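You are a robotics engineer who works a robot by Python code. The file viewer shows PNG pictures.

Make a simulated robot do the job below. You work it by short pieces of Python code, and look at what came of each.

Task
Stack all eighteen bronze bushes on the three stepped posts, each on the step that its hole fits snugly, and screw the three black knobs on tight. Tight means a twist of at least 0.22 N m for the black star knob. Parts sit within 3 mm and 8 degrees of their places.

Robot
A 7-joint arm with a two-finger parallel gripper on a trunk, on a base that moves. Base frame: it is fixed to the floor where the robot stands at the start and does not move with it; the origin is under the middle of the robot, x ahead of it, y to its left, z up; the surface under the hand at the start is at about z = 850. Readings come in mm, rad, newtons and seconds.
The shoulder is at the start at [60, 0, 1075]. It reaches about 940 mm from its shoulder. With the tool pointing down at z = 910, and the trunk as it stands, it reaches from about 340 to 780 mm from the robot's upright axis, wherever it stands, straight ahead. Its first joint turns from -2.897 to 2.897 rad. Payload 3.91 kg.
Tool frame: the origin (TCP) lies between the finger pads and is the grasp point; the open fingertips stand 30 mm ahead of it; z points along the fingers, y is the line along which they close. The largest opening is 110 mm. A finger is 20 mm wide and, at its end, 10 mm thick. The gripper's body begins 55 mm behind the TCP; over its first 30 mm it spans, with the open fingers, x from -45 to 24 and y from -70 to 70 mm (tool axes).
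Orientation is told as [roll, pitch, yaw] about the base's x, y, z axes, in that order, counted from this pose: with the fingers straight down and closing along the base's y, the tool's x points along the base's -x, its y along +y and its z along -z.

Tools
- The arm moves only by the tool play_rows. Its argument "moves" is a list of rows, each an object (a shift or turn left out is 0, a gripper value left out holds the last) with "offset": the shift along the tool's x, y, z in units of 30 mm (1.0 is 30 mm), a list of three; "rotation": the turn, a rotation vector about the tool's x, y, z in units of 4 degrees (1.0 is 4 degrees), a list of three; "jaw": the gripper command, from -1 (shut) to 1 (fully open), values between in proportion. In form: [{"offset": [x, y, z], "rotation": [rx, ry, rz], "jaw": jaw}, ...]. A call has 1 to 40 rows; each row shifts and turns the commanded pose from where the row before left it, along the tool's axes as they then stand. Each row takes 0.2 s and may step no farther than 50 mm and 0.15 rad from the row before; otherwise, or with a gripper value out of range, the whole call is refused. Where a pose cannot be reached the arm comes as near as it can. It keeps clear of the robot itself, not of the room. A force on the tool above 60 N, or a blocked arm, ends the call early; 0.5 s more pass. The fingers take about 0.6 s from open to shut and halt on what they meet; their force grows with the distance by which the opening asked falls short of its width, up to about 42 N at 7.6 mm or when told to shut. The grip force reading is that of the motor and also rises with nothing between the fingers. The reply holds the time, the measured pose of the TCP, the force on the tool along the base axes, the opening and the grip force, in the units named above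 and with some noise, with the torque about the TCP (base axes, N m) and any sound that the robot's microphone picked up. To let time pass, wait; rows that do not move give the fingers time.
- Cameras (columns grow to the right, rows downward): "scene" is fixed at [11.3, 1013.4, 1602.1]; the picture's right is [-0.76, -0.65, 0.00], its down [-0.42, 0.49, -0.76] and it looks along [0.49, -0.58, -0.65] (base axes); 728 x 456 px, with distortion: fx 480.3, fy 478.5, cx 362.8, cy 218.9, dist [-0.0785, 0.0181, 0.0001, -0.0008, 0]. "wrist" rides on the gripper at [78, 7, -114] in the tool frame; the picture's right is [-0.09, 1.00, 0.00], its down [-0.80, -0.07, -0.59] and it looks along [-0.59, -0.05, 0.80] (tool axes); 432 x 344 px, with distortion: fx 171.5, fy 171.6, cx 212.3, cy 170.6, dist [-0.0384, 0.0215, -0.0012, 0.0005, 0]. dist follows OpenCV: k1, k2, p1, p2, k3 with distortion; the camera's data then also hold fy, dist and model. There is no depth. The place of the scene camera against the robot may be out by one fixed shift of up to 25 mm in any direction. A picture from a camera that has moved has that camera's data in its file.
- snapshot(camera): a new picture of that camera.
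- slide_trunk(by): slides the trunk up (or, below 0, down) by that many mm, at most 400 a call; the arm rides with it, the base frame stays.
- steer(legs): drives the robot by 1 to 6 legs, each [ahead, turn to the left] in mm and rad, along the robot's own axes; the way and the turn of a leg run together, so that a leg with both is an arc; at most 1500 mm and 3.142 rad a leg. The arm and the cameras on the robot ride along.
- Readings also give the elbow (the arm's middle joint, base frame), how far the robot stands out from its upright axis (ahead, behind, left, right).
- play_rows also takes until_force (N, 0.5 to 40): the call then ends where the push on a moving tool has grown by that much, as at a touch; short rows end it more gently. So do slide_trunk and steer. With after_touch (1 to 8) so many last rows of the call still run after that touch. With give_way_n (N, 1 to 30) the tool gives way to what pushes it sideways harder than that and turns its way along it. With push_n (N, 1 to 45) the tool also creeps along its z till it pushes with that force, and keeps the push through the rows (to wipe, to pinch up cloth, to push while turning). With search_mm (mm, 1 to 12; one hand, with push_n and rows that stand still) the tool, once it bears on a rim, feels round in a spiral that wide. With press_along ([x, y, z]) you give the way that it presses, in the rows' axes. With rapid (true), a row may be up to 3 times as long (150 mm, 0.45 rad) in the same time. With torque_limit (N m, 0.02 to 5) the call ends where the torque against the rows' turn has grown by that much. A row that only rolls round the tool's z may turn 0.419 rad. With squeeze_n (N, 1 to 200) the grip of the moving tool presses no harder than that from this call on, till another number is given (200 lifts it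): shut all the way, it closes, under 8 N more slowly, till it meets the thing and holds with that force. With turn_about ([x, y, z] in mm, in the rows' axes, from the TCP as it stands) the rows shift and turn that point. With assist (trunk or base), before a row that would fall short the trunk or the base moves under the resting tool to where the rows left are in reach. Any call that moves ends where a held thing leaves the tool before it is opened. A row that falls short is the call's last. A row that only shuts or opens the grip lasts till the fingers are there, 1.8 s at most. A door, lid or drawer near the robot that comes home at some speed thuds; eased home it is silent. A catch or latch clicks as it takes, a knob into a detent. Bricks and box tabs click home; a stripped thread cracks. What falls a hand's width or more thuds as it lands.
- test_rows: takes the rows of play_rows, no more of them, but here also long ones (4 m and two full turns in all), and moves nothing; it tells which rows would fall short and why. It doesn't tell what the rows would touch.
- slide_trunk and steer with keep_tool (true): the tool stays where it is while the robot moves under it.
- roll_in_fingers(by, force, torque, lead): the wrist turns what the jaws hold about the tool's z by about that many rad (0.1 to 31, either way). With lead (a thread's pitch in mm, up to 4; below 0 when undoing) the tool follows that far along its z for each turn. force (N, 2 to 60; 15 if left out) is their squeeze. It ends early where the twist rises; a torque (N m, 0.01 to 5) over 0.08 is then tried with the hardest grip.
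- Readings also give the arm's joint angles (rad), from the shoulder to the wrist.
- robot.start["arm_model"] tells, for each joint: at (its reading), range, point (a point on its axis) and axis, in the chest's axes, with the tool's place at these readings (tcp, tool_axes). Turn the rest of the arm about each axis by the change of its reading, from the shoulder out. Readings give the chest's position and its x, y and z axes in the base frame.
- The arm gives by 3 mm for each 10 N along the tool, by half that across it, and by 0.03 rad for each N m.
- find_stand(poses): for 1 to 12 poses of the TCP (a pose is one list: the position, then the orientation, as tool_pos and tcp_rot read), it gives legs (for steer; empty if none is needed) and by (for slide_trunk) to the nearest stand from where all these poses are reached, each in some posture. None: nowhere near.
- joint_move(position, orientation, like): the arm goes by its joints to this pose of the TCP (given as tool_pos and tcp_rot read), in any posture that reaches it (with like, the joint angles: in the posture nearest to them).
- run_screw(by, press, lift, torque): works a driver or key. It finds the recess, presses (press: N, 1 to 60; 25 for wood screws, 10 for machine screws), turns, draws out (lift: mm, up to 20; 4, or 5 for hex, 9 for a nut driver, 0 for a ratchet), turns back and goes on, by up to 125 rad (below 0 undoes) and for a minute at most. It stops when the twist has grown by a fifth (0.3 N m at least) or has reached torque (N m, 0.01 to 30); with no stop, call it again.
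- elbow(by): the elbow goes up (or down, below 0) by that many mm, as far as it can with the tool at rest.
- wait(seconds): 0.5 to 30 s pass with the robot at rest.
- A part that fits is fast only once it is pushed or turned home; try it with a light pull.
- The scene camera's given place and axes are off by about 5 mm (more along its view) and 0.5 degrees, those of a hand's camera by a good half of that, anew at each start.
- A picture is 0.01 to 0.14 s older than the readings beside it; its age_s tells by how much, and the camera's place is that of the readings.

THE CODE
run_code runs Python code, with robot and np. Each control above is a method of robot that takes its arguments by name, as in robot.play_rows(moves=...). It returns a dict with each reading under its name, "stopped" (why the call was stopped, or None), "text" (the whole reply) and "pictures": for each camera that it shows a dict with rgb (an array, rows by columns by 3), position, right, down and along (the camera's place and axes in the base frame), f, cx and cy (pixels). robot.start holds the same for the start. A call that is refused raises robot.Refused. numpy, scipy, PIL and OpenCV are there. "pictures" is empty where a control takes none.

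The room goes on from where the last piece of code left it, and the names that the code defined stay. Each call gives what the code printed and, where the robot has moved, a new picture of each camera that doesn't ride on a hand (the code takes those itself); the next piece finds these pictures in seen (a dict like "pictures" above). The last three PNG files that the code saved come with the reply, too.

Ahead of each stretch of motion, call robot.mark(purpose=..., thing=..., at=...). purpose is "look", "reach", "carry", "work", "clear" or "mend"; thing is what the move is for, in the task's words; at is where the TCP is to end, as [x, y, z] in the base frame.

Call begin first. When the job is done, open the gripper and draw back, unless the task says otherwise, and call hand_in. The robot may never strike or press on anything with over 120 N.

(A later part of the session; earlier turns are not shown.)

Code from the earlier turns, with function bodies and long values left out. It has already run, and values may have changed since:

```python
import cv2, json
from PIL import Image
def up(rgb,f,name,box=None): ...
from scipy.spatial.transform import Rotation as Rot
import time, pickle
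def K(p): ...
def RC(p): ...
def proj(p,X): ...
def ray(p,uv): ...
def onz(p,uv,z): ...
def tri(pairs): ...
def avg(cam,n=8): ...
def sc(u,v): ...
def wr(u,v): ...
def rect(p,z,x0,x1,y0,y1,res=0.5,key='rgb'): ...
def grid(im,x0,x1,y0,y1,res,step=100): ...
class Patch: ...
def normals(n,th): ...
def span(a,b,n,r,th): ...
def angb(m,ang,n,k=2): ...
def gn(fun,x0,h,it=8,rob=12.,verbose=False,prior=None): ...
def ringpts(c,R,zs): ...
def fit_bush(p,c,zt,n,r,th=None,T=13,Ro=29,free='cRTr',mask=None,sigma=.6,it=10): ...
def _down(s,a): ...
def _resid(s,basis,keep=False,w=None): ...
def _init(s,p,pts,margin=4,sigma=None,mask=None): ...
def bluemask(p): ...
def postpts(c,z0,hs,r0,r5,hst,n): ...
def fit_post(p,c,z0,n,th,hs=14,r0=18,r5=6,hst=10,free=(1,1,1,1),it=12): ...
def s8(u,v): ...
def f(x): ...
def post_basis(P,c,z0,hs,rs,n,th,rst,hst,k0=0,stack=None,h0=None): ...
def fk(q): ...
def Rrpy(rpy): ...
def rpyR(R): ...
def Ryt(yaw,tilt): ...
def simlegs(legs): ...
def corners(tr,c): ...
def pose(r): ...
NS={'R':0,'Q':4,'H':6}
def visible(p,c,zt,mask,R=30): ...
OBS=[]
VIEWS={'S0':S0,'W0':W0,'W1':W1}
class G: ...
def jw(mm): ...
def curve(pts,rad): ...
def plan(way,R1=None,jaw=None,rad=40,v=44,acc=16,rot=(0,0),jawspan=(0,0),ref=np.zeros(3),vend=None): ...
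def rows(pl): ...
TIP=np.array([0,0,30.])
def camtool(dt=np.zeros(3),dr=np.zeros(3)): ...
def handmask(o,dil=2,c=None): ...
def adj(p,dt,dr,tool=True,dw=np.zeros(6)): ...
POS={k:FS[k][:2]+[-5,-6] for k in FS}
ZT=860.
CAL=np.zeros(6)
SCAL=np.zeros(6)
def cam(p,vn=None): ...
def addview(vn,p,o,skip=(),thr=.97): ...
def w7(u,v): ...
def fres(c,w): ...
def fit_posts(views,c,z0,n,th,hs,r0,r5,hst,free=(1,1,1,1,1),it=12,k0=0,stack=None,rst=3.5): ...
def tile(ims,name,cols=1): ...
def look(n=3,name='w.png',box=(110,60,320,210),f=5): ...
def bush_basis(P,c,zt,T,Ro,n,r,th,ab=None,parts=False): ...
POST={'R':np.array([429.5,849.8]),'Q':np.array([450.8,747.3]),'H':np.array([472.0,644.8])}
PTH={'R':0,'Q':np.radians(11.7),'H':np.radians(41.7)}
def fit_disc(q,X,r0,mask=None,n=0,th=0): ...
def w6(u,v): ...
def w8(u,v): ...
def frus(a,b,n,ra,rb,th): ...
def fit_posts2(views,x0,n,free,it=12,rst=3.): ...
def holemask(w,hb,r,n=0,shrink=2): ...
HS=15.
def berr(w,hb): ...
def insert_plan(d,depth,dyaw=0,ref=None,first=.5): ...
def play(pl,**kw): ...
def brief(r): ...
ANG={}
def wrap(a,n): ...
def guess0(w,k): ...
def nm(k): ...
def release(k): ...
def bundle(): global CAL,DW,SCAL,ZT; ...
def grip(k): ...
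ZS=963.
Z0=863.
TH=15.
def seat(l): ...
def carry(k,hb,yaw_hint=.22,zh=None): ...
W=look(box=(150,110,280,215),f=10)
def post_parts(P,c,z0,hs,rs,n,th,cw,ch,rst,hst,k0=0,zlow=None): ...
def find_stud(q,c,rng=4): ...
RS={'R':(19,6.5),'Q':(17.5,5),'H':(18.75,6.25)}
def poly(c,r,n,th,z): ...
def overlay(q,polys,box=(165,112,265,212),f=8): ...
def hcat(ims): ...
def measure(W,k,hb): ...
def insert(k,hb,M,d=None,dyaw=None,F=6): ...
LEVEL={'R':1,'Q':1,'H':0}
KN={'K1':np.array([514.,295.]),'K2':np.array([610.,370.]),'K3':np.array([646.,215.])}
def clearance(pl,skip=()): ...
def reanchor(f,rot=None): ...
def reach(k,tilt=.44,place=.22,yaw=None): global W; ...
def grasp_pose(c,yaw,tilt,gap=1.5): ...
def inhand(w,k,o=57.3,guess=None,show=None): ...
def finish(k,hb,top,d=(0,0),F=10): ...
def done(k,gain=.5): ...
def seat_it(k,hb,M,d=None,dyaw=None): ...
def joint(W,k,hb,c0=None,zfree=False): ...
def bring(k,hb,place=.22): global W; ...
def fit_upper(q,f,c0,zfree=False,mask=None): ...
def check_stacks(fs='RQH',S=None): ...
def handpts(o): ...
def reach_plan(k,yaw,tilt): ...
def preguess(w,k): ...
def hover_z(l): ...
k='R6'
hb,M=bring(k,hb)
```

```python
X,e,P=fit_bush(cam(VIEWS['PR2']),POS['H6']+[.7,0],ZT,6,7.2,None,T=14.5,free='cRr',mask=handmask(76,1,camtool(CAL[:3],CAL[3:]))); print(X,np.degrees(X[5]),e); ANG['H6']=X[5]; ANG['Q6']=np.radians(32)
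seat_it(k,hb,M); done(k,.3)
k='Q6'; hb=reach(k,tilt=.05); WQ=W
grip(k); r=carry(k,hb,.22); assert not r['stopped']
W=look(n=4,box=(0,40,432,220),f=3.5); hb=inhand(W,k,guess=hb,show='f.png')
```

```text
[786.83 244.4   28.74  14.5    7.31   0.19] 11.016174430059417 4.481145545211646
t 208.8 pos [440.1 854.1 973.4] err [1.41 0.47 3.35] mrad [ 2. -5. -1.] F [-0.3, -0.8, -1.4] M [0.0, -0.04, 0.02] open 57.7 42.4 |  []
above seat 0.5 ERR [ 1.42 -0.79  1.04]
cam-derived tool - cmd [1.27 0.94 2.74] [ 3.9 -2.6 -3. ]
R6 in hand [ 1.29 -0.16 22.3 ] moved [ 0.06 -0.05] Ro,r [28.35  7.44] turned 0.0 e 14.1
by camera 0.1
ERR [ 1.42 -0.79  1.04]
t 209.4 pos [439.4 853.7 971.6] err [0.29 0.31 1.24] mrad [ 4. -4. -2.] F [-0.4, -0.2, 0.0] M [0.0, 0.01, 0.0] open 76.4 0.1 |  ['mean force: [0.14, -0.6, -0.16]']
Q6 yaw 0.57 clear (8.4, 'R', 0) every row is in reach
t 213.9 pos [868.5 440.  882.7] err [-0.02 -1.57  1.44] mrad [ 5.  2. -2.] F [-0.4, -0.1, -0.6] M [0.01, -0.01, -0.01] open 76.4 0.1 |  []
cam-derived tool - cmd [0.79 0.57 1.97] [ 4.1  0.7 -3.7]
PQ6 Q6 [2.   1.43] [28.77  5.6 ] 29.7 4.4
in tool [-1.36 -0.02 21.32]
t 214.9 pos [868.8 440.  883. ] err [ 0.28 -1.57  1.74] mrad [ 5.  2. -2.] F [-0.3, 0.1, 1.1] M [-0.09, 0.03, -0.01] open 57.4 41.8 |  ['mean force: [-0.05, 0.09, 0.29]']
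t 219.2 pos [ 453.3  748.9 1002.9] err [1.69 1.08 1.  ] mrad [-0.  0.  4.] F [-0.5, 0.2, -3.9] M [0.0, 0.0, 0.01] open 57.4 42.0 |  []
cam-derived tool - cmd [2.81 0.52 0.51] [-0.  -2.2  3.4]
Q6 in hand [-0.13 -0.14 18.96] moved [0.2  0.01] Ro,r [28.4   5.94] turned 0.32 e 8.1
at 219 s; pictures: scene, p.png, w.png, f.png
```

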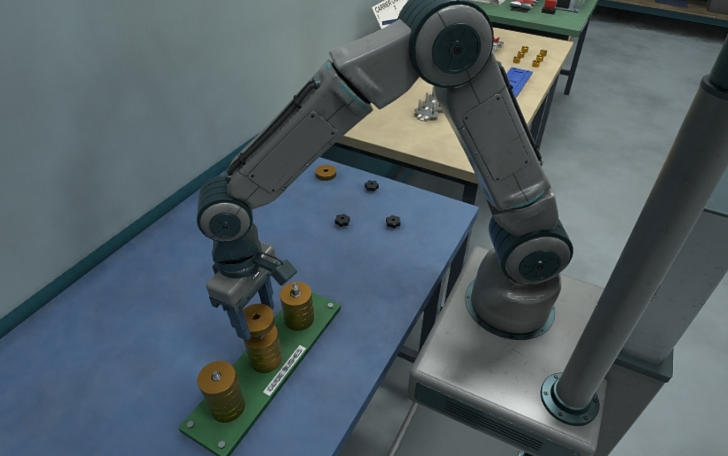

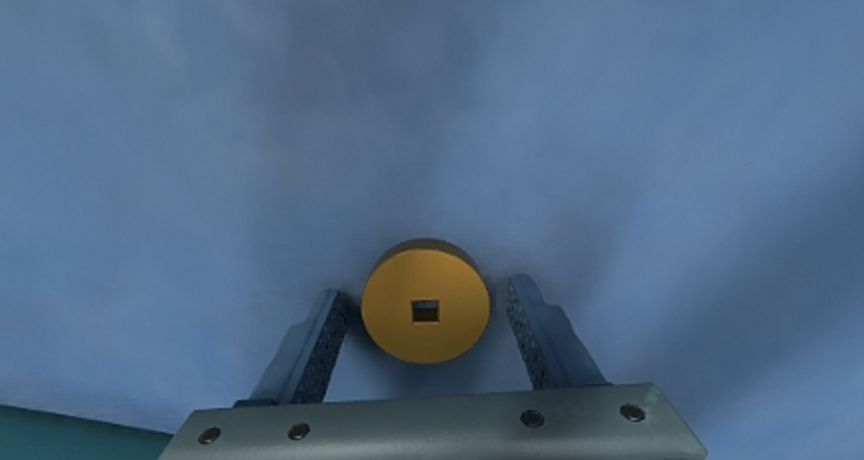

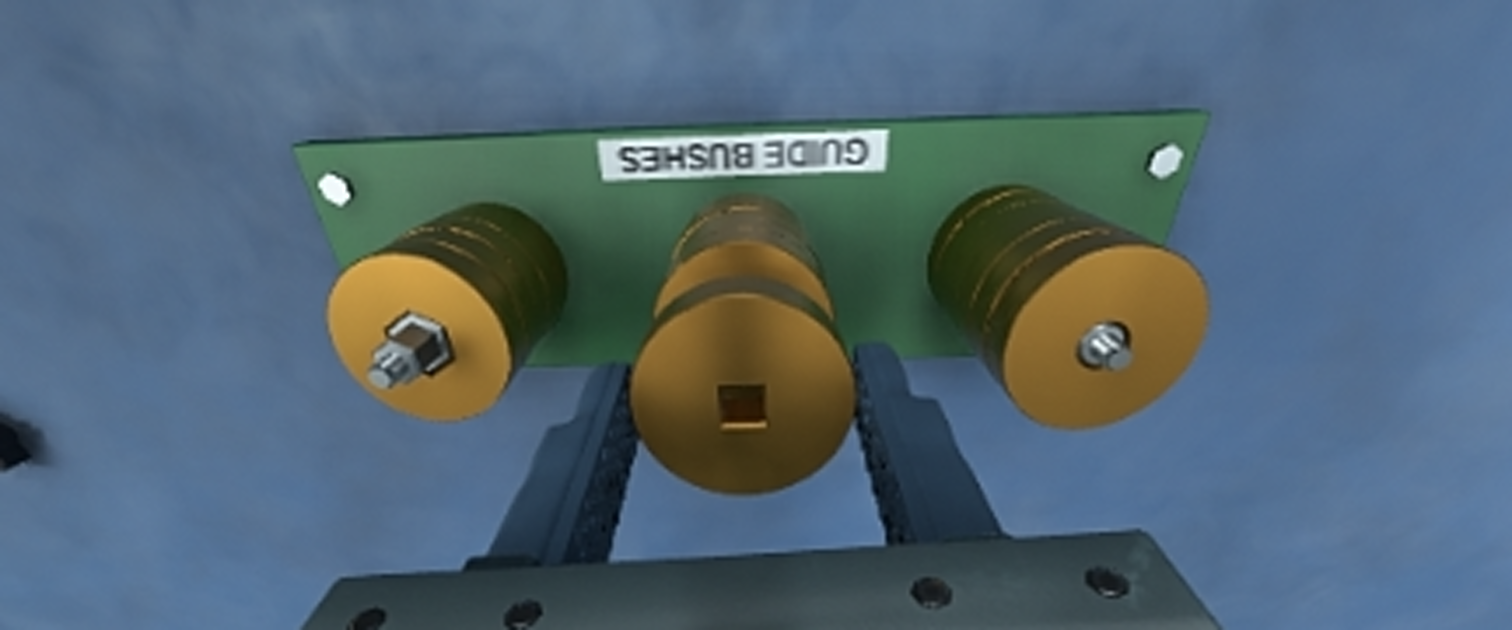

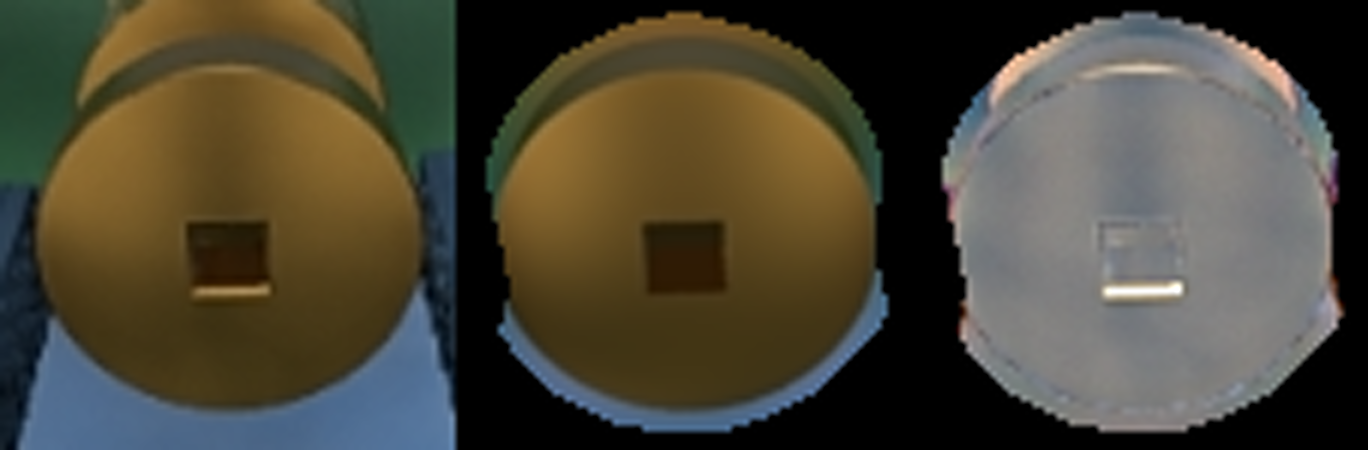

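```python
def fit_top(q,f,c0,mask=None,z0=None):
    n=NS[f]; rs=np.linspace(*RS[f],6); L=LEVEL[f]; z0=z0 or Z0
    P=Patch(q,np.vstack([ringpts(c0,rs[L-1]*1.2+3,[seat(L)]),ringpts(c0,5,[ZS])]),3,mask=mask)
    def fun(x,keep,w):
        zt=z0+15*L-.3
        B,miss=post_parts(P,x[:2],z0,15,rs,n,PTH[f],.6,.6,3,x[4],k0=L-1,zlow=zt-.6)
        Bb=bush_basis(P,x[2:4],zt,15*L,28.4,n,rs[L-1]+1,PTH[f])
        return [P.resid([u for u in B+[u*miss for u in Bb] if u.any()],keep,None if w is None else w[0])]
    s=np.linalg.norm(q['position']-[*c0,950])/q['f']*.2
    x,e=gn(fun,np.r_[c0,c0,10],[s,s,s,s,s],8,rob=25); return x,e,P
mh=handmask(57.5,0,camtool(CAL[:3],CAL[3:])); q=cam(W); ims=[]; cs={}; ct={}
for f in 'RH':
    x,e,P=fit_upper(q,f,POST[f]+[1.5,0],mask=mh); print(f,x,e); cs[f]=x[:2]; ims.append(P.show(4))
    x,e,P=fit_top(q,f,x[:2],mh); print(f,x,e); ct[f]=x[:2]; ims.append(P.show(8))
tile(ims,'f.png',2)
tp,tR=W['tool']; b=tp+tR@hb[0]; v=tR@hb[1]; ab=np.arctan2(v[1],v[0])
for c in (cs,ct):
    mid=(c['R']+c['H'])/2; d=c['R']-c['H']; L=np.linalg.norm(d); m2_=q['position'][:2]+(mid-q['position'][:2])*210/L
    print(mid,L,np.degrees(np.arctan2(-d[0],d[1])),'scaled',m2_,'shift',mid-b[:2],m2_-b[:2])
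print(b,np.degrees(ab))
```

```text
R [431.27 849.91 863.     1.53] 7.837876052606146
R [431.41 850.08 432.01 851.55   8.57] 13.7410067608134
H [474.13 645.61 863.    -0.35] 7.699757785077884
H [474.09 645.43 474.47 645.63  10.3 ] 10.839256171162143
[452.7  747.76] 208.75006724493258 11.84950620455431 scaled [453.13 747.83] shift [-1.01 -0.23] [-0.58 -0.17]
[452.75 747.76] 209.05387825928514 11.781801921563924 scaled [453.07 747.81] shift [-0.96 -0.24] [-0.64 -0.19]
[453.71 747.99 983.47] 12.218622987686622
at 219 s; pictures: f.png
```

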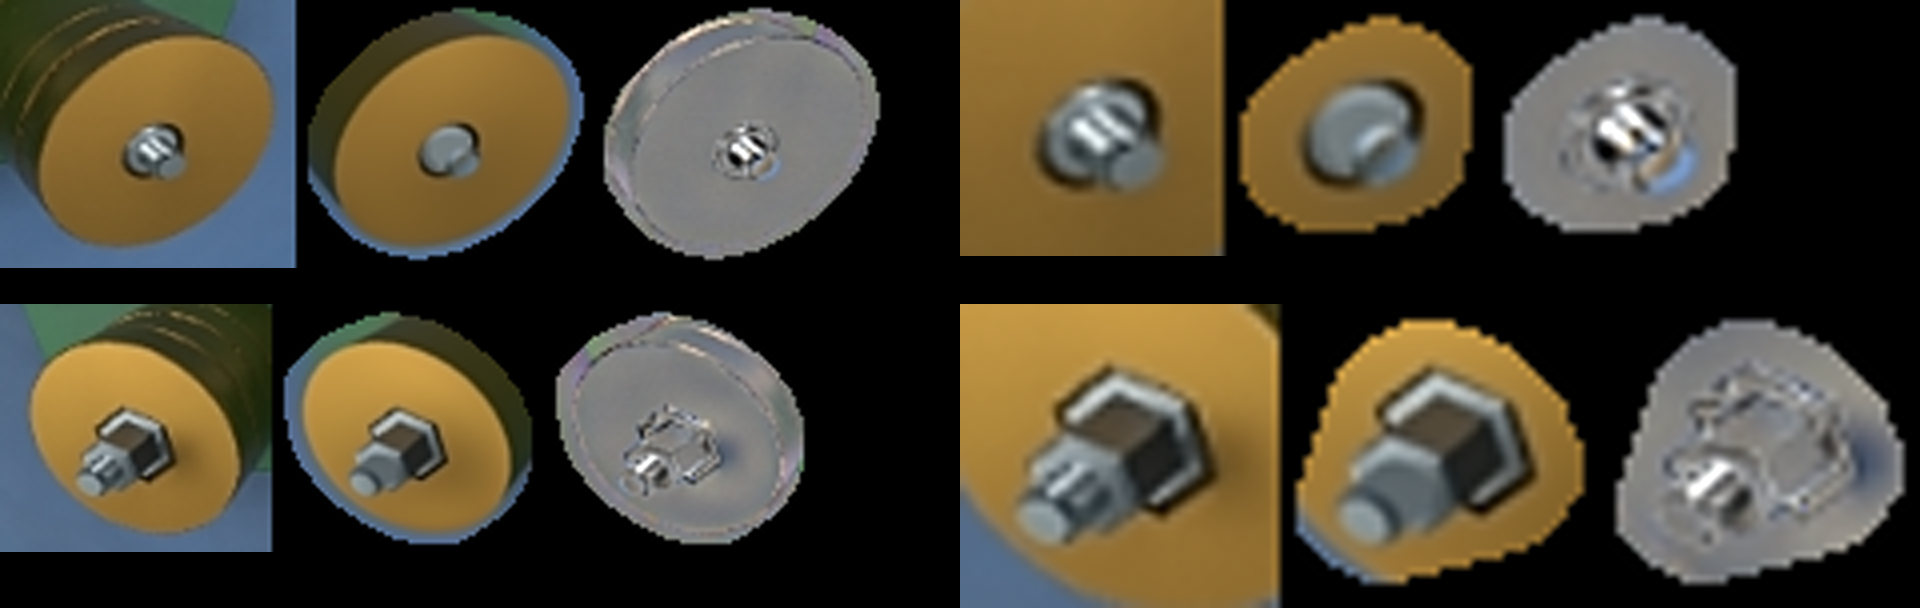

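```python
x,e,P=fit_top(q,'R',np.array([432,851.5]),mh); print(x,e); ct['R']=x[:2]; Image.fromarray(P.show(8)).save('f.png')
mid=(ct['R']+ct['H'])/2; L=np.linalg.norm(ct['R']-ct['H']); mid=q['position'][:2]+(mid-q['position'][:2])*209.8/L; print(mid,L,mid-b[:2])
assert np.linalg.norm(mid-[453.1,748.5])<.6
M=dict(b=b,ab=ab,post=mid)
seat_it(k,hb,M)
```

```text
[432.12 851.26 432.02 851.5    9.77] 15.003777657321631
[453.02 748.33] 210.05864484181194 [-0.7   0.34]
t 222.1 pos [450.7 748.7 972.6] err [-0.22  0.55  3.22] mrad [ 2. -0.  1.] F [-0.1, -1.1, 2.8] M [-0.03, 0.04, 0.03] open 57.4 42.1 |  []
above seat 0.7 ERR [ 0.74 -0.31  0.76]
cam-derived tool - cmd [ 1.03 -0.65  3.35] [-1.  -1.3 -0.4]
Q6 in hand [-0.3  -0.2  19.08] moved [ 0.11 -0.03] Ro,r [28.27  5.61] turned -2.52 e 9.0
by camera 0.7
at 222 s; pictures: scene, f.png, a.png
```

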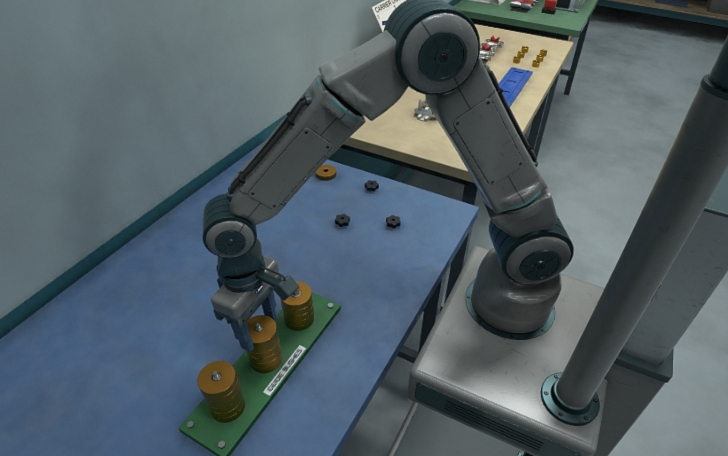

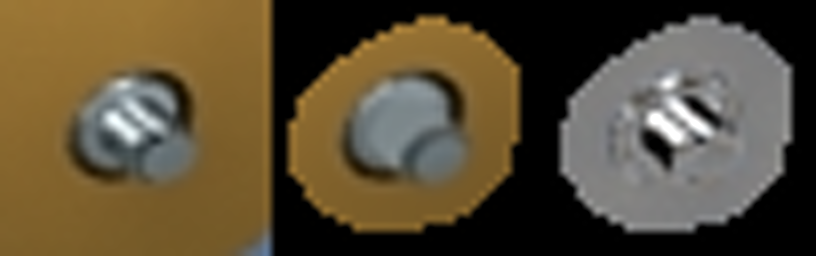

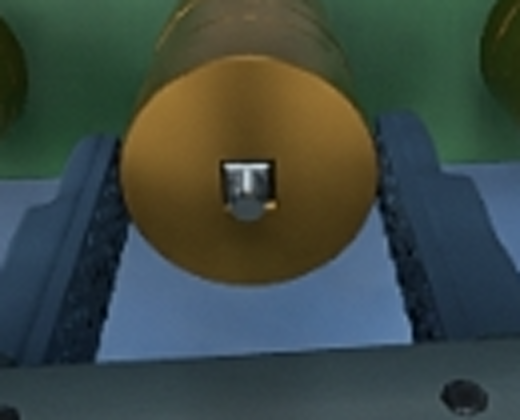

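```python
done(k,.3); POS['H6']=POS['H6']+[1,-.7]
k='H6'; hb=reach(k); hb,M=bring(k,hb)
```

```text
ERR [ 0.74 -0.31  0.76]
t 223.1 pos [450.7 749.1 972.5] err [-0.44  1.04  2.89] mrad [ 0. -1.  1.] F [-0.2, -0.1, 0.2] M [-0.03, 0.0, -0.02] open 76.6 0.1 |  ['mean force: [-0.21, -0.28, -1.16]']
H6 yaw 0.73 clear (8.8, 'Q', 0) every row is in reach
t 227.7 pos [796.  250.6 882.2] err [ 0.97 -0.04 -0.  ] mrad [ 2. -2. -2.] F [0.3, -0.2, 1.5] M [0.03, 0.0, 0.04] open 76.7 0.3 |  []
cam-derived tool - cmd [ 0.62  0.62 -1.29] [ 0.9 -3.  -3.1]
PH6 H6 [-0.41  1.26] [28.51  7.49] -45.4 4.8
in tool [ 1.38  1.16 21.66]
t 228.7 pos [795.9 250.8 882.2] err [ 0.87  0.16 -0.  ] mrad [ 3. -2. -2.] F [-0.1, -0.1, 1.2] M [-0.02, -0.02, 0.0] open 57.1 41.9 |  ['mean force: [-0.07, -0.2, 1.29]']
t 232.9 pos [ 480.4  647.1 1001.2] err [-1.51  0.45  0.57] mrad [-0. -4.  2.] F [-0.4, 0.7, -2.4] M [0.03, -0.03, 0.04] open 57.1 42.3 |  []
cam-derived tool - cmd [-0.78  0.33  1.19] [-2.5 -3.1  1.7]
H6 in hand [ 1.76 -0.15 20.62] moved [0.2 0. ] Ro,r [28.34  7.59] turned -3.21 e 10.4
stud coarse [472.5 645.7] 30
bush [470.96 645.18 983.89] 38.59 post [472.61 645.45 863.  ] 13.0 | shift coarse [1.54 0.52] post [1.65 0.27]
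[-0.286, 0.459, 0.105, 1.874, 0.15, 1.211, 0.374] [109.1, 379.8, 1076.5]
at 233 s; pictures: scene, p.png, w.png
```

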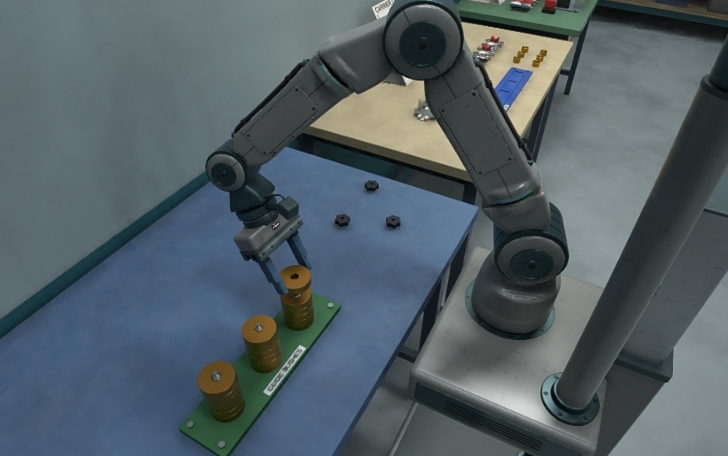

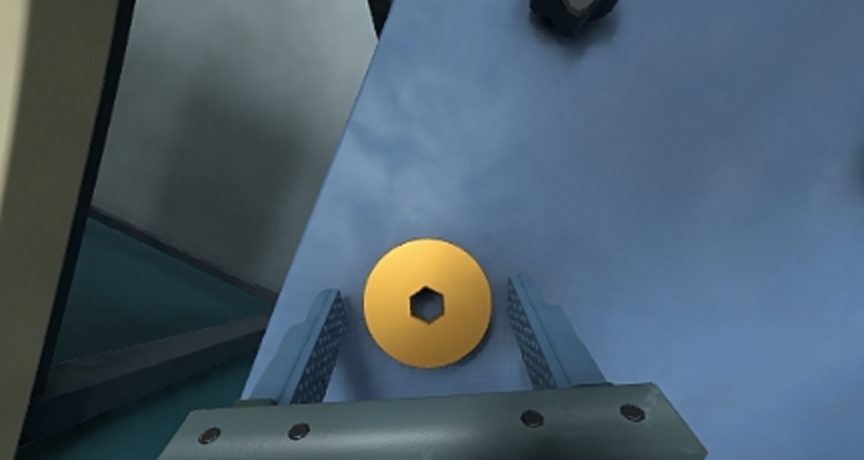

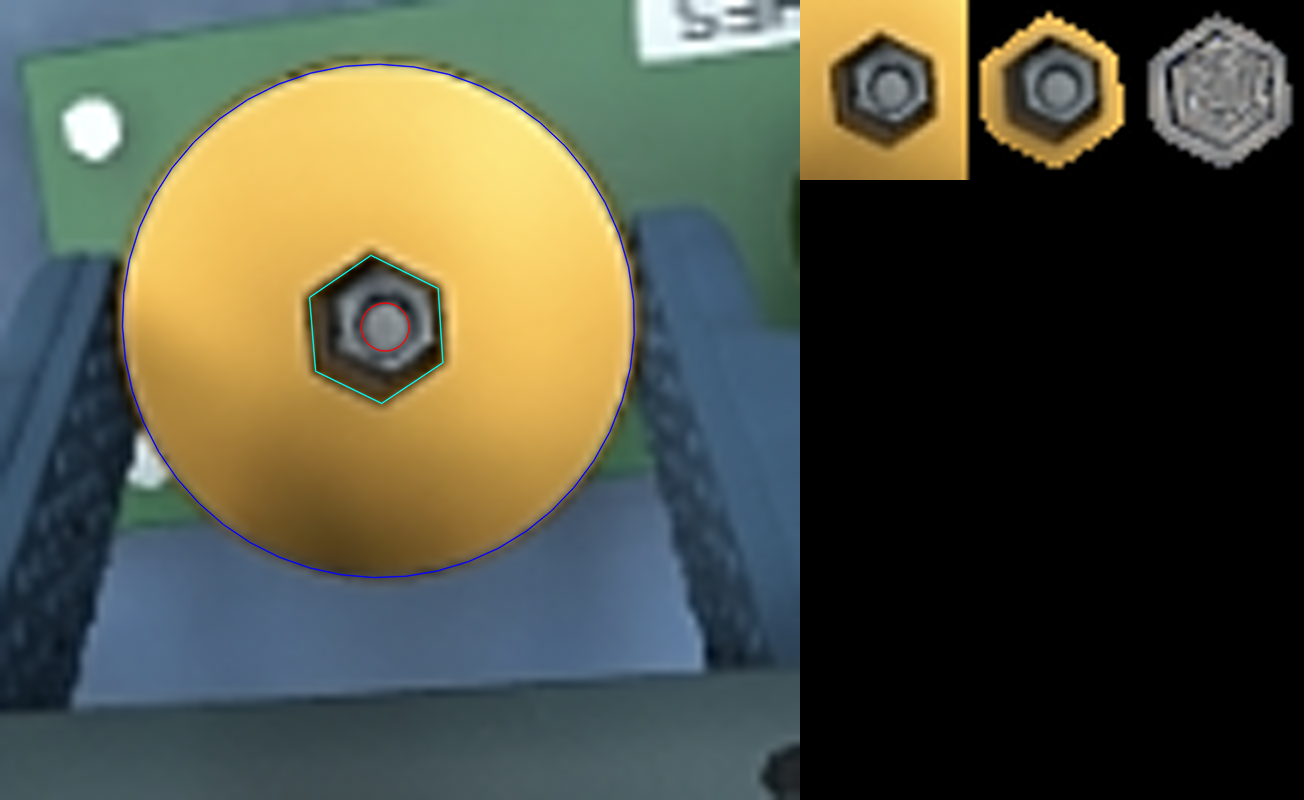

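```python
seat_it(k,hb,M,dyaw=np.radians(2.6)); done(k,.3)
ims=[]
for vn,kk in (('PR2','K3'),('PQ2','K2'),('PQ3','K1'),('PH3','K1'),('PH3','K3'),('PH4','K2'),('PQ5','K2'),('PR6','K1'),('PQ2','K1'),('W2','K3'),('S0','K1'),('S0','K2')):
    q=cam(VIEWS[vn]); u=proj(q,[*KN[kk],865])[0]; s=34 if vn[0]=='P' else 16
    im=cv2.getRectSubPix(q['img'].astype(np.float32),(2*s,2*s),(round(u[0])+.5,round(u[1])+.5)); im=(255*np.clip(im/150,0,1)**.6).astype(np.uint8); ims.append(cv2.resize(im,(380,380),interpolation=cv2.INTER_CUBIC))
tile(ims,'f.png',4)
```

```text
t 235.7 pos [481.5 646.5 971.6] err [-1.97 -0.88  3.34] mrad [ 3. -1. -1.] F [-2.7, 0.9, 6.5] M [-0.06, 0.04, 0.01] open 57.1 42.5 |  []
above seat 0.7 ERR [-1.83 -0.28  0.85]
cam-derived tool - cmd [-2.45 -0.96  3.04] [ 1.5 -2.6 -0.2]
H6 in hand [ 1.78 -0.09 20.52] moved [0.02 0.05] Ro,r [28.32  7.5 ] turned -0.72 e 13.4
by camera 0.5
ERR [-1.83 -0.28  0.85]
t 236.7 pos [483.7 646.8 971.1] err [ 0.78 -0.5   2.59] mrad [ 3. -3. -3.] F [-0.5, 0.0, 0.2] M [-0.01, -0.01, -0.01] open 76.4 0.0 |  ['mean force: [-0.74, 0.33, -0.84]']
at 237 s; pictures: scene, a.png, f.png
```

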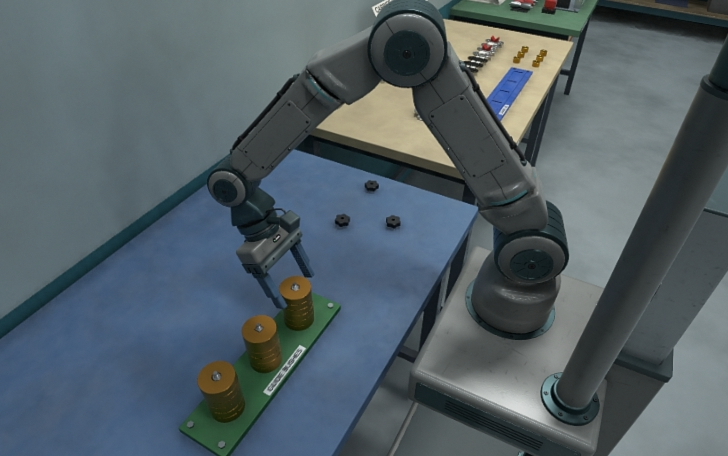

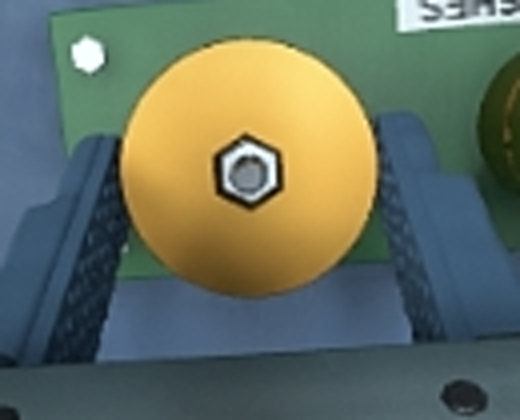

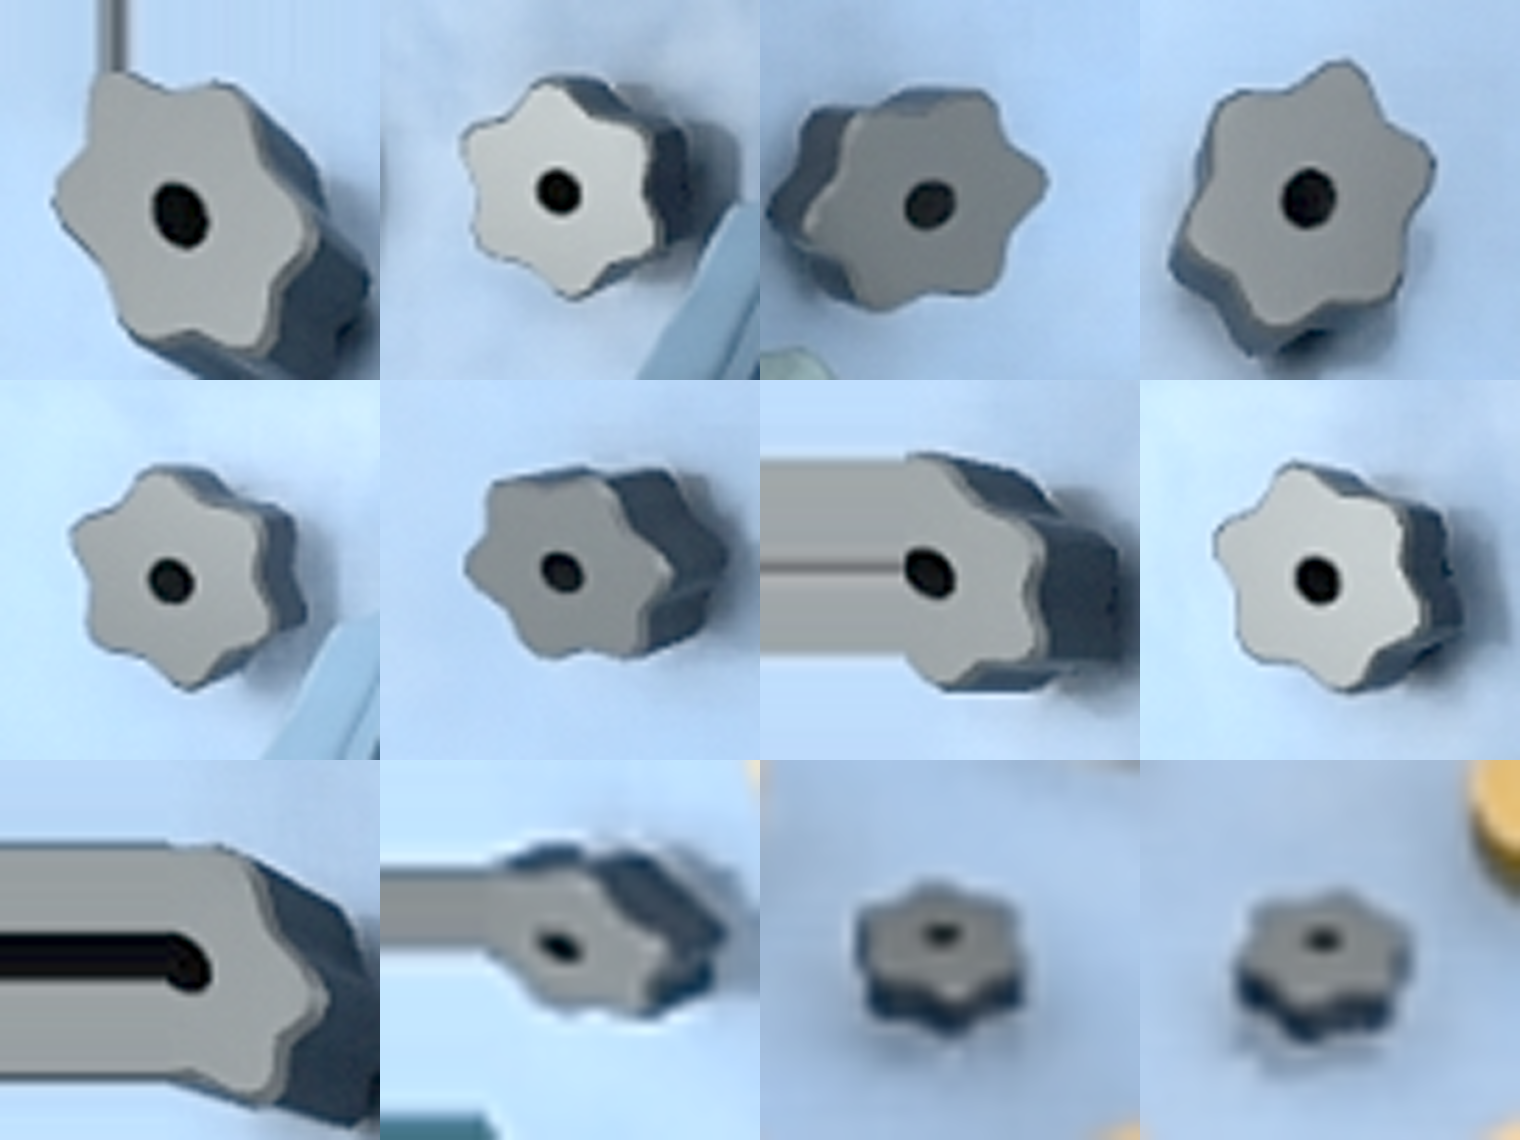

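```python
CAL0,SCAL0=CAL.copy(),SCAL.copy()
t=time.time(); import io,contextlib
with contextlib.redirect_stdout(io.StringIO()) as o_: bundle()
print('\n'.join(o_.getvalue().split('\n')[:3]),time.time()-t)
def star_in(a,r0,am,th): return np.hypot(*a.T)<r0+am*np.cos(6*(np.arctan2(a[:,1],a[:,0])-th))
def fit_knob(q,c,zt,th=None,mask=None,x0=(17.5,2,11,4),free=(1,1,1,1),it=8):
    P=Patch(q,ringpts(c,20,[zt,zt-x0[2]]),3,mask=mask)
    def fun(x,keep,w):
        a=P.at(zt,x[:2]); hole=np.hypot(*a.T)<x[6]; top=star_in(a,x[3],x[4],x[2]); side=np.zeros(len(a),bool)
        for z in np.linspace(0,x[5],7)[1:]: side|=star_in(P.at(zt-z,x[:2]),x[3]+.3,x[4],x[2])
        side&=~top; bg=1.-top-side; top=(top&~hole)*1.; an=np.arctan2(a[:,1],a[:,0]); u,v=a.T/20
        return [P.resid([hole*1.]+[top*u**i*v**j for i in range(3) for j in range(3-i)]+angb(side*1.,an,0,1)+angb(bg,an,0,3),keep,None if w is None else w[0])]
    if th is None:
        ths=np.linspace(0,np.pi/3,10,endpoint=False); th=ths[np.argmin([(fun(np.r_[c,t,x0],0,None)[0]**2).mean() for t in ths])]
    s=np.linalg.norm(q['position']-[*c,zt])/q['f']*.25
    x,e=gn(fun,np.r_[c,th,x0],s*np.r_[1,1,.1,np.array(free)*[1,1,2,1]],it); return x,e,P
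KZ={};KA={};ims=[]
for kk in KN:
    prs=[];an=[]
    for vn,p in VIEWS.items():
        q=cam(p,vn); m=handmask(110 if vn in('W0','W1') else 77,2) if vn!='S0' else np.ones((456,728),bool)
        if visible(q,KN[kk],866,m,R=20)<.9: continue
        x,e,P=fit_knob(q,KN[kk],866,mask=m,free=(0,0,0,0)); x,e,P=fit_knob(q,x[:2],866,x[2],mask=m); prs.append((q,proj(q,[*x[:2],866])[0])); an.append(x[2]); print(kk,vn,x[:2],round(np.degrees(x[2]),1),x[3:],round(e,1)); ims.append(P.show(2))
    X,e=tri(prs); print(kk,X,np.array(e)); KN[kk]=X[:2]; KZ[kk]=X[2]; KA[kk]=np.angle(np.exp(6j*np.array(an)).mean())/6
tile(ims,'f.png',4)
```

```text
rms 0.37225084228388244 ZT 861.8164137528345 0.9076968257075014 
CAL [1.27 0.03 2.81 1.69 2.99 2.41] [0.4  0.26 0.78 1.67 1.27 1.41] 
SCAL [-10.84  -3.91   0.14  -6.32  -0.04   2.43] 4.835777282714844
K1 S0 [514.84 294.53] 15.5 [16.33  1.76 11.79  3.24] 3.2
K1 W0 [516.08 291.42] 15.4 [16.64  1.98 11.51  3.6 ] 3.7
K1 W1 [516.5  292.96] 15.7 [16.5   1.72 13.11  3.9 ] 6.0
K1 W2 [515.74 294.76] 16.0 [16.47  1.89 11.98  3.94] 5.8
K1 PQ3 [515.79 291.61] 15.5 [16.74  1.78 11.06  3.96] 4.2
K1 PH3 [516.74 292.93] 16.6 [16.42  1.76 13.88  3.93] 6.5
K1 PQ4 [516.36 291.5 ] 12.7 [16.85  1.52 11.05  3.98] 6.9
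K1 PR6 [516.28 293.66] 15.3 [16.14  1.9  13.97  3.93] 7.8
K1 [516.34 292.62 864.34] [0.3  0.28 0.42 0.21 0.22 0.49 0.21 0.09]
K2 S0 [610.82 369.99] -2.3 [16.57  1.71 11.79  3.61] 4.2
K2 W0 [611.45 366.43] -2.9 [16.75  1.63 10.7   3.66] 3.5
K2 W1 [612.44 368.51] 57.8 [16.72  1.85 12.73  3.76] 4.2
K2 W2 [611.19 369.8 ] 57.0 [16.36  1.74 12.19  3.64] 5.3
K2 PH4 [610.23 370.55] -3.3 [16.44  1.71 12.16  3.73] 6.4
K2 [612.63 368.   863.68] [0.09 0.19 0.4  0.21 0.37]
K3 S0 [647.74 215.84] 33.0 [16.46  1.91 10.99  4.83] 4.0
K3 W1 [649.61 213.94] 34.1 [16.54  1.83 12.32  3.74] 5.6
K3 PR6 [647.13 216.2 ] 33.1 [16.58  1.69 12.12  3.75] 8.0
K3 [650.93 211.66 862.17] [0.18 0.04 0.14]
at 237 s; pictures: f.png
```

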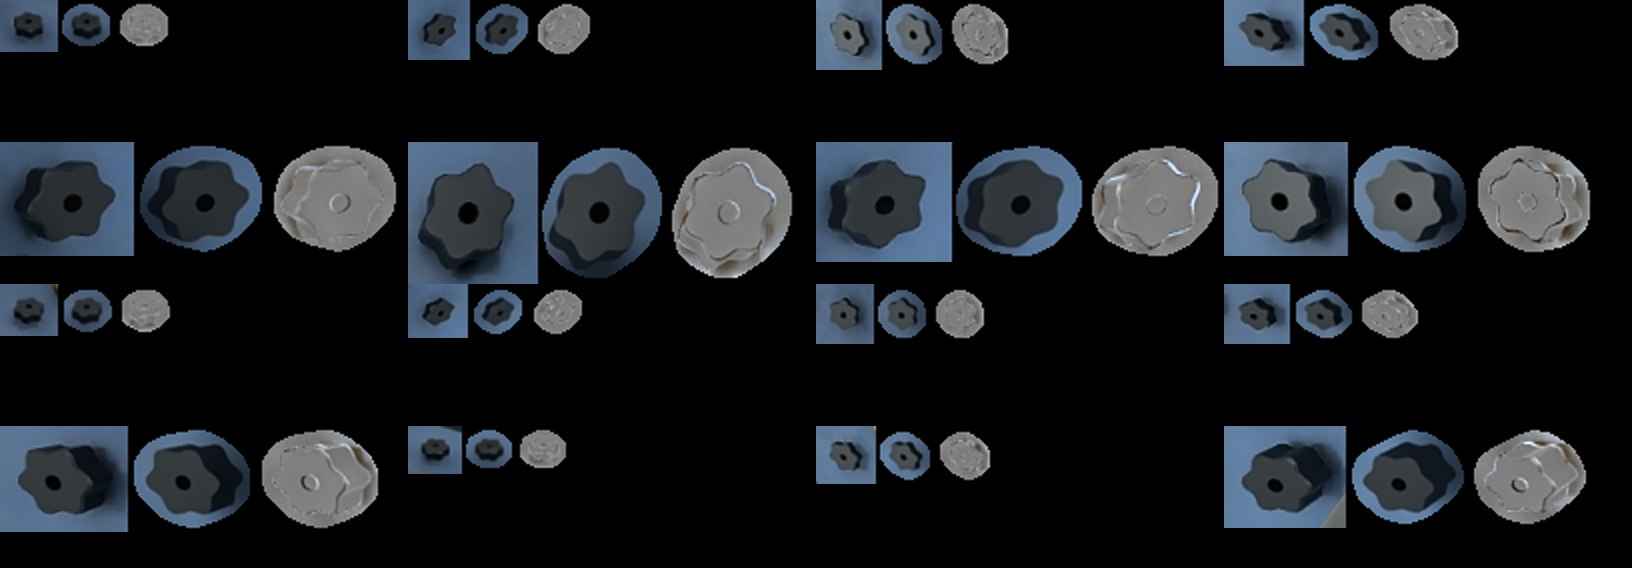

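```python
KTOP=865.3; KN['K3']=np.array([649.6,213.3])
def kreach(kk,yaw_hint):
    global W
    yaw=yaw_hint+wrap(KA[kk]-yaw_hint,6); gR=Ryt(yaw,0); a=G.p+G.R@TIP; b=np.r_[KN[kk],KTOP+10]; zs=1012
    pl=plan([np.r_[a[:2],zs],np.r_[b[:2],985],b],gR,jw(52),rad=[28,80],rot=(zs-a[2]-25,25),jawspan=(zs-a[2],40),ref=TIP,vend=10)
    cl=clearance(pl); t=robot.test_rows(moves=rows(pl))['text']; print(kk,'yaw',round(yaw,2),'clear',cl,t,len(pl)); assert t.startswith('every row') and cl[0]>3
    robot.mark(purpose='reach',thing='black star knob',at=[*KN[kk],KTOP+20]); r=play(pl); assert not r['stopped']
    W=look(n=3,name='p.png',box=(150,100,280,200),f=7); q=cam(W); m=handmask(52,1,camtool(CAL[:3],CAL[3:]))
    x,e,P=fit_knob(q,KN[kk],KTOP,KA[kk],mask=m,x0=(16.6,1.8,11.5,3.9),free=(0,0,0,0)); x,e,P=fit_knob(q,x[:2],KTOP,x[2],mask=m,x0=x[3:]); tp,tR=W['tool']
    print(x,np.degrees(x[2]-KA[kk]),e,'in tool',tR.T@(np.r_[x[:2],KTOP]-tp),r['joint angles']); Image.fromarray(P.show(6)).save('f.png'); return x
G.R=Rot.from_rotvec([.0012,-.0018,-.0008]).as_matrix()@G.R
kk='K2'; xk=kreach(kk,1.9)
```

```text
K2 yaw 2.05 clear (6.0, 'K2', 22) every row is in reach 23
t 241.6 pos [613.  368.9 906.4] err [0.37 0.9  1.1 ] mrad [-2.  1. -2.] F [-0.2, 0.0, 0.1] M [-0.02, -0.02, 0.01] open 51.3 0.1 |  []
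cam-derived tool - cmd [ 2.42 -0.27 -0.74] [-1.5  2.6 -2.7]
[613.05 368.75  -0.05  16.69   1.68  11.35   3.93] -0.23773267343695048 3.7693971164031153 in tool [-1.83  1.2  39.27] [0.459, 0.545, 0.223, 2.033, -0.211, 0.586, -1.913]
at 242 s; pictures: scene, p.png, f.png
```

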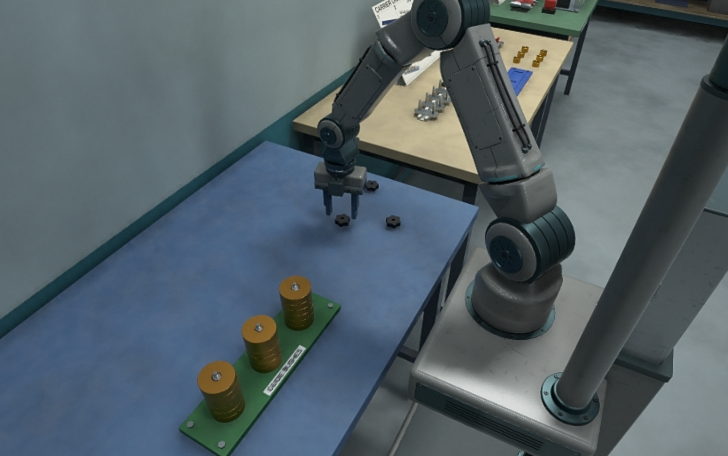

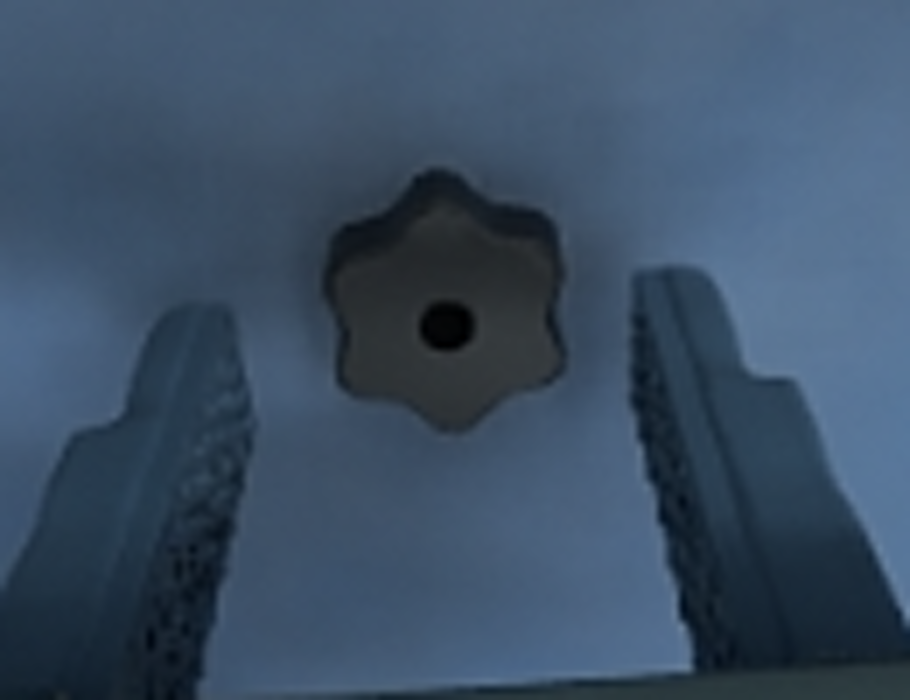

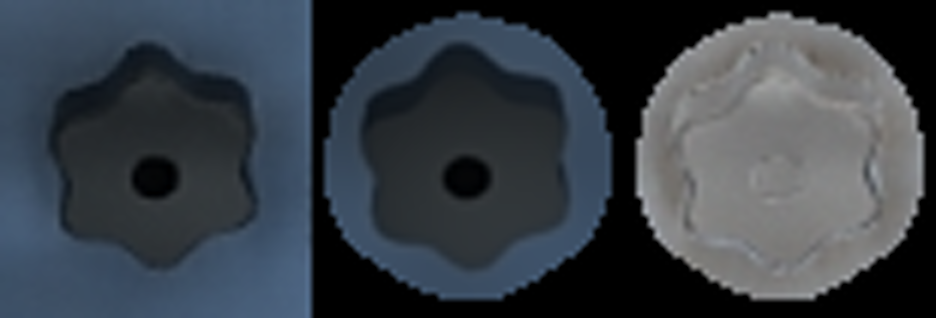

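```python
def kgrip(kk,xk):
    tp,tR=W['tool']; dz=(W['read'][0][2]-tp[2])/2+.3; g=tR.T@(onz(cam(W),proj(cam(W),np.r_[xk[:2],KTOP]),KTOP-dz)[0]-tp); print('knob in tool',g)
    d=G.R@[g[0],g[1],0]; h=g[2]-20.
    r=play([(G.p+d*s+[0,0,-h*u],G.R,G.jaw) for s,u in ((.6,.2),(1,.6),(1,.9),(1,1))]); assert not r['stopped']
    r=play([(G.p,G.R,-1)]); assert 28<r['opening']<40; del KN[kk]
KH=17.
def kcarry(f,yaw):
    global W
    ref=np.array([0,0,20.]); a=G.p+G.R@ref; b=np.r_[POST[f]+[.8,0],ZS+KH+5]
    pl=plan([np.r_[a[:2],1000],np.r_[b[:2],1030],b],Ryt(yaw,0),rad=[75,36],rot=(30,35),ref=ref,vend=8)
    T=np.array([p+R@ref for p,R,j in pl])
    for u in POST:
        dd=np.linalg.norm(T[:,:2]-POST[u],axis=1); assert not ((T[:,2]-KH<982)&(dd<60)&(dd>4)).any()
    t=robot.test_rows(moves=rows(pl))['text']; assert t.startswith('every row'),t
    robot.mark(purpose='carry',thing='black star knob',at=[*POST[f],ZS+KH+20]); r=play(pl); print(r['joint angles'],[l for l in r['text'].split('\n') if l.startswith('joints allow')])
    W=look(n=4,box=(0,40,432,220),f=3.5); return r
kgrip(kk,xk); WG=look(n=2,name='p.png',box=(150,100,280,200),f=7); r=kcarry('Q',.204+np.pi)
```

```text
knob in tool [-2.49  1.15 40.49]
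t 242.7 pos [611.1 368.7 884.5] err [ 0.63 -0.99 -0.31] mrad [-2.  1. -2.] F [0.3, -0.5, -0.7] M [-0.02, 0.01, -0.02] open 51.3 0.1 |  []
t 243.3 pos [611.1 368.6 884.5] err [ 0.63 -1.09 -0.31] mrad [-2.  1. -2.] F [-0.3, -0.2, -0.6] M [0.01, -0.03, 0.03] open 36.4 42.0 |  ['mean force: [-0.4, -0.28, 0.03]']
cam-derived tool - cmd [1.25 0.51 0.21] [ 0.9  2.  -2.5]
t 247.1 pos [ 450.6  744.6 1004.1] err [-1.1 -2.9 -0.9] mrad [-0.  5. -0.] F [0.1, -0.9, 0.0] M [0.0, 0.04, -0.01] open 36.4 41.5 |  []
[-0.093, 0.452, 0.716, 1.946, -0.374, 0.883, -2.121] ["joints allow a turn about the tool's z of: [6.283, -1.571]"]
cam-derived tool - cmd [ 0.35 -0.   -0.27] [ 1.8  4.5 -3. ]
at 247 s; pictures: scene, p.png, w.png
```

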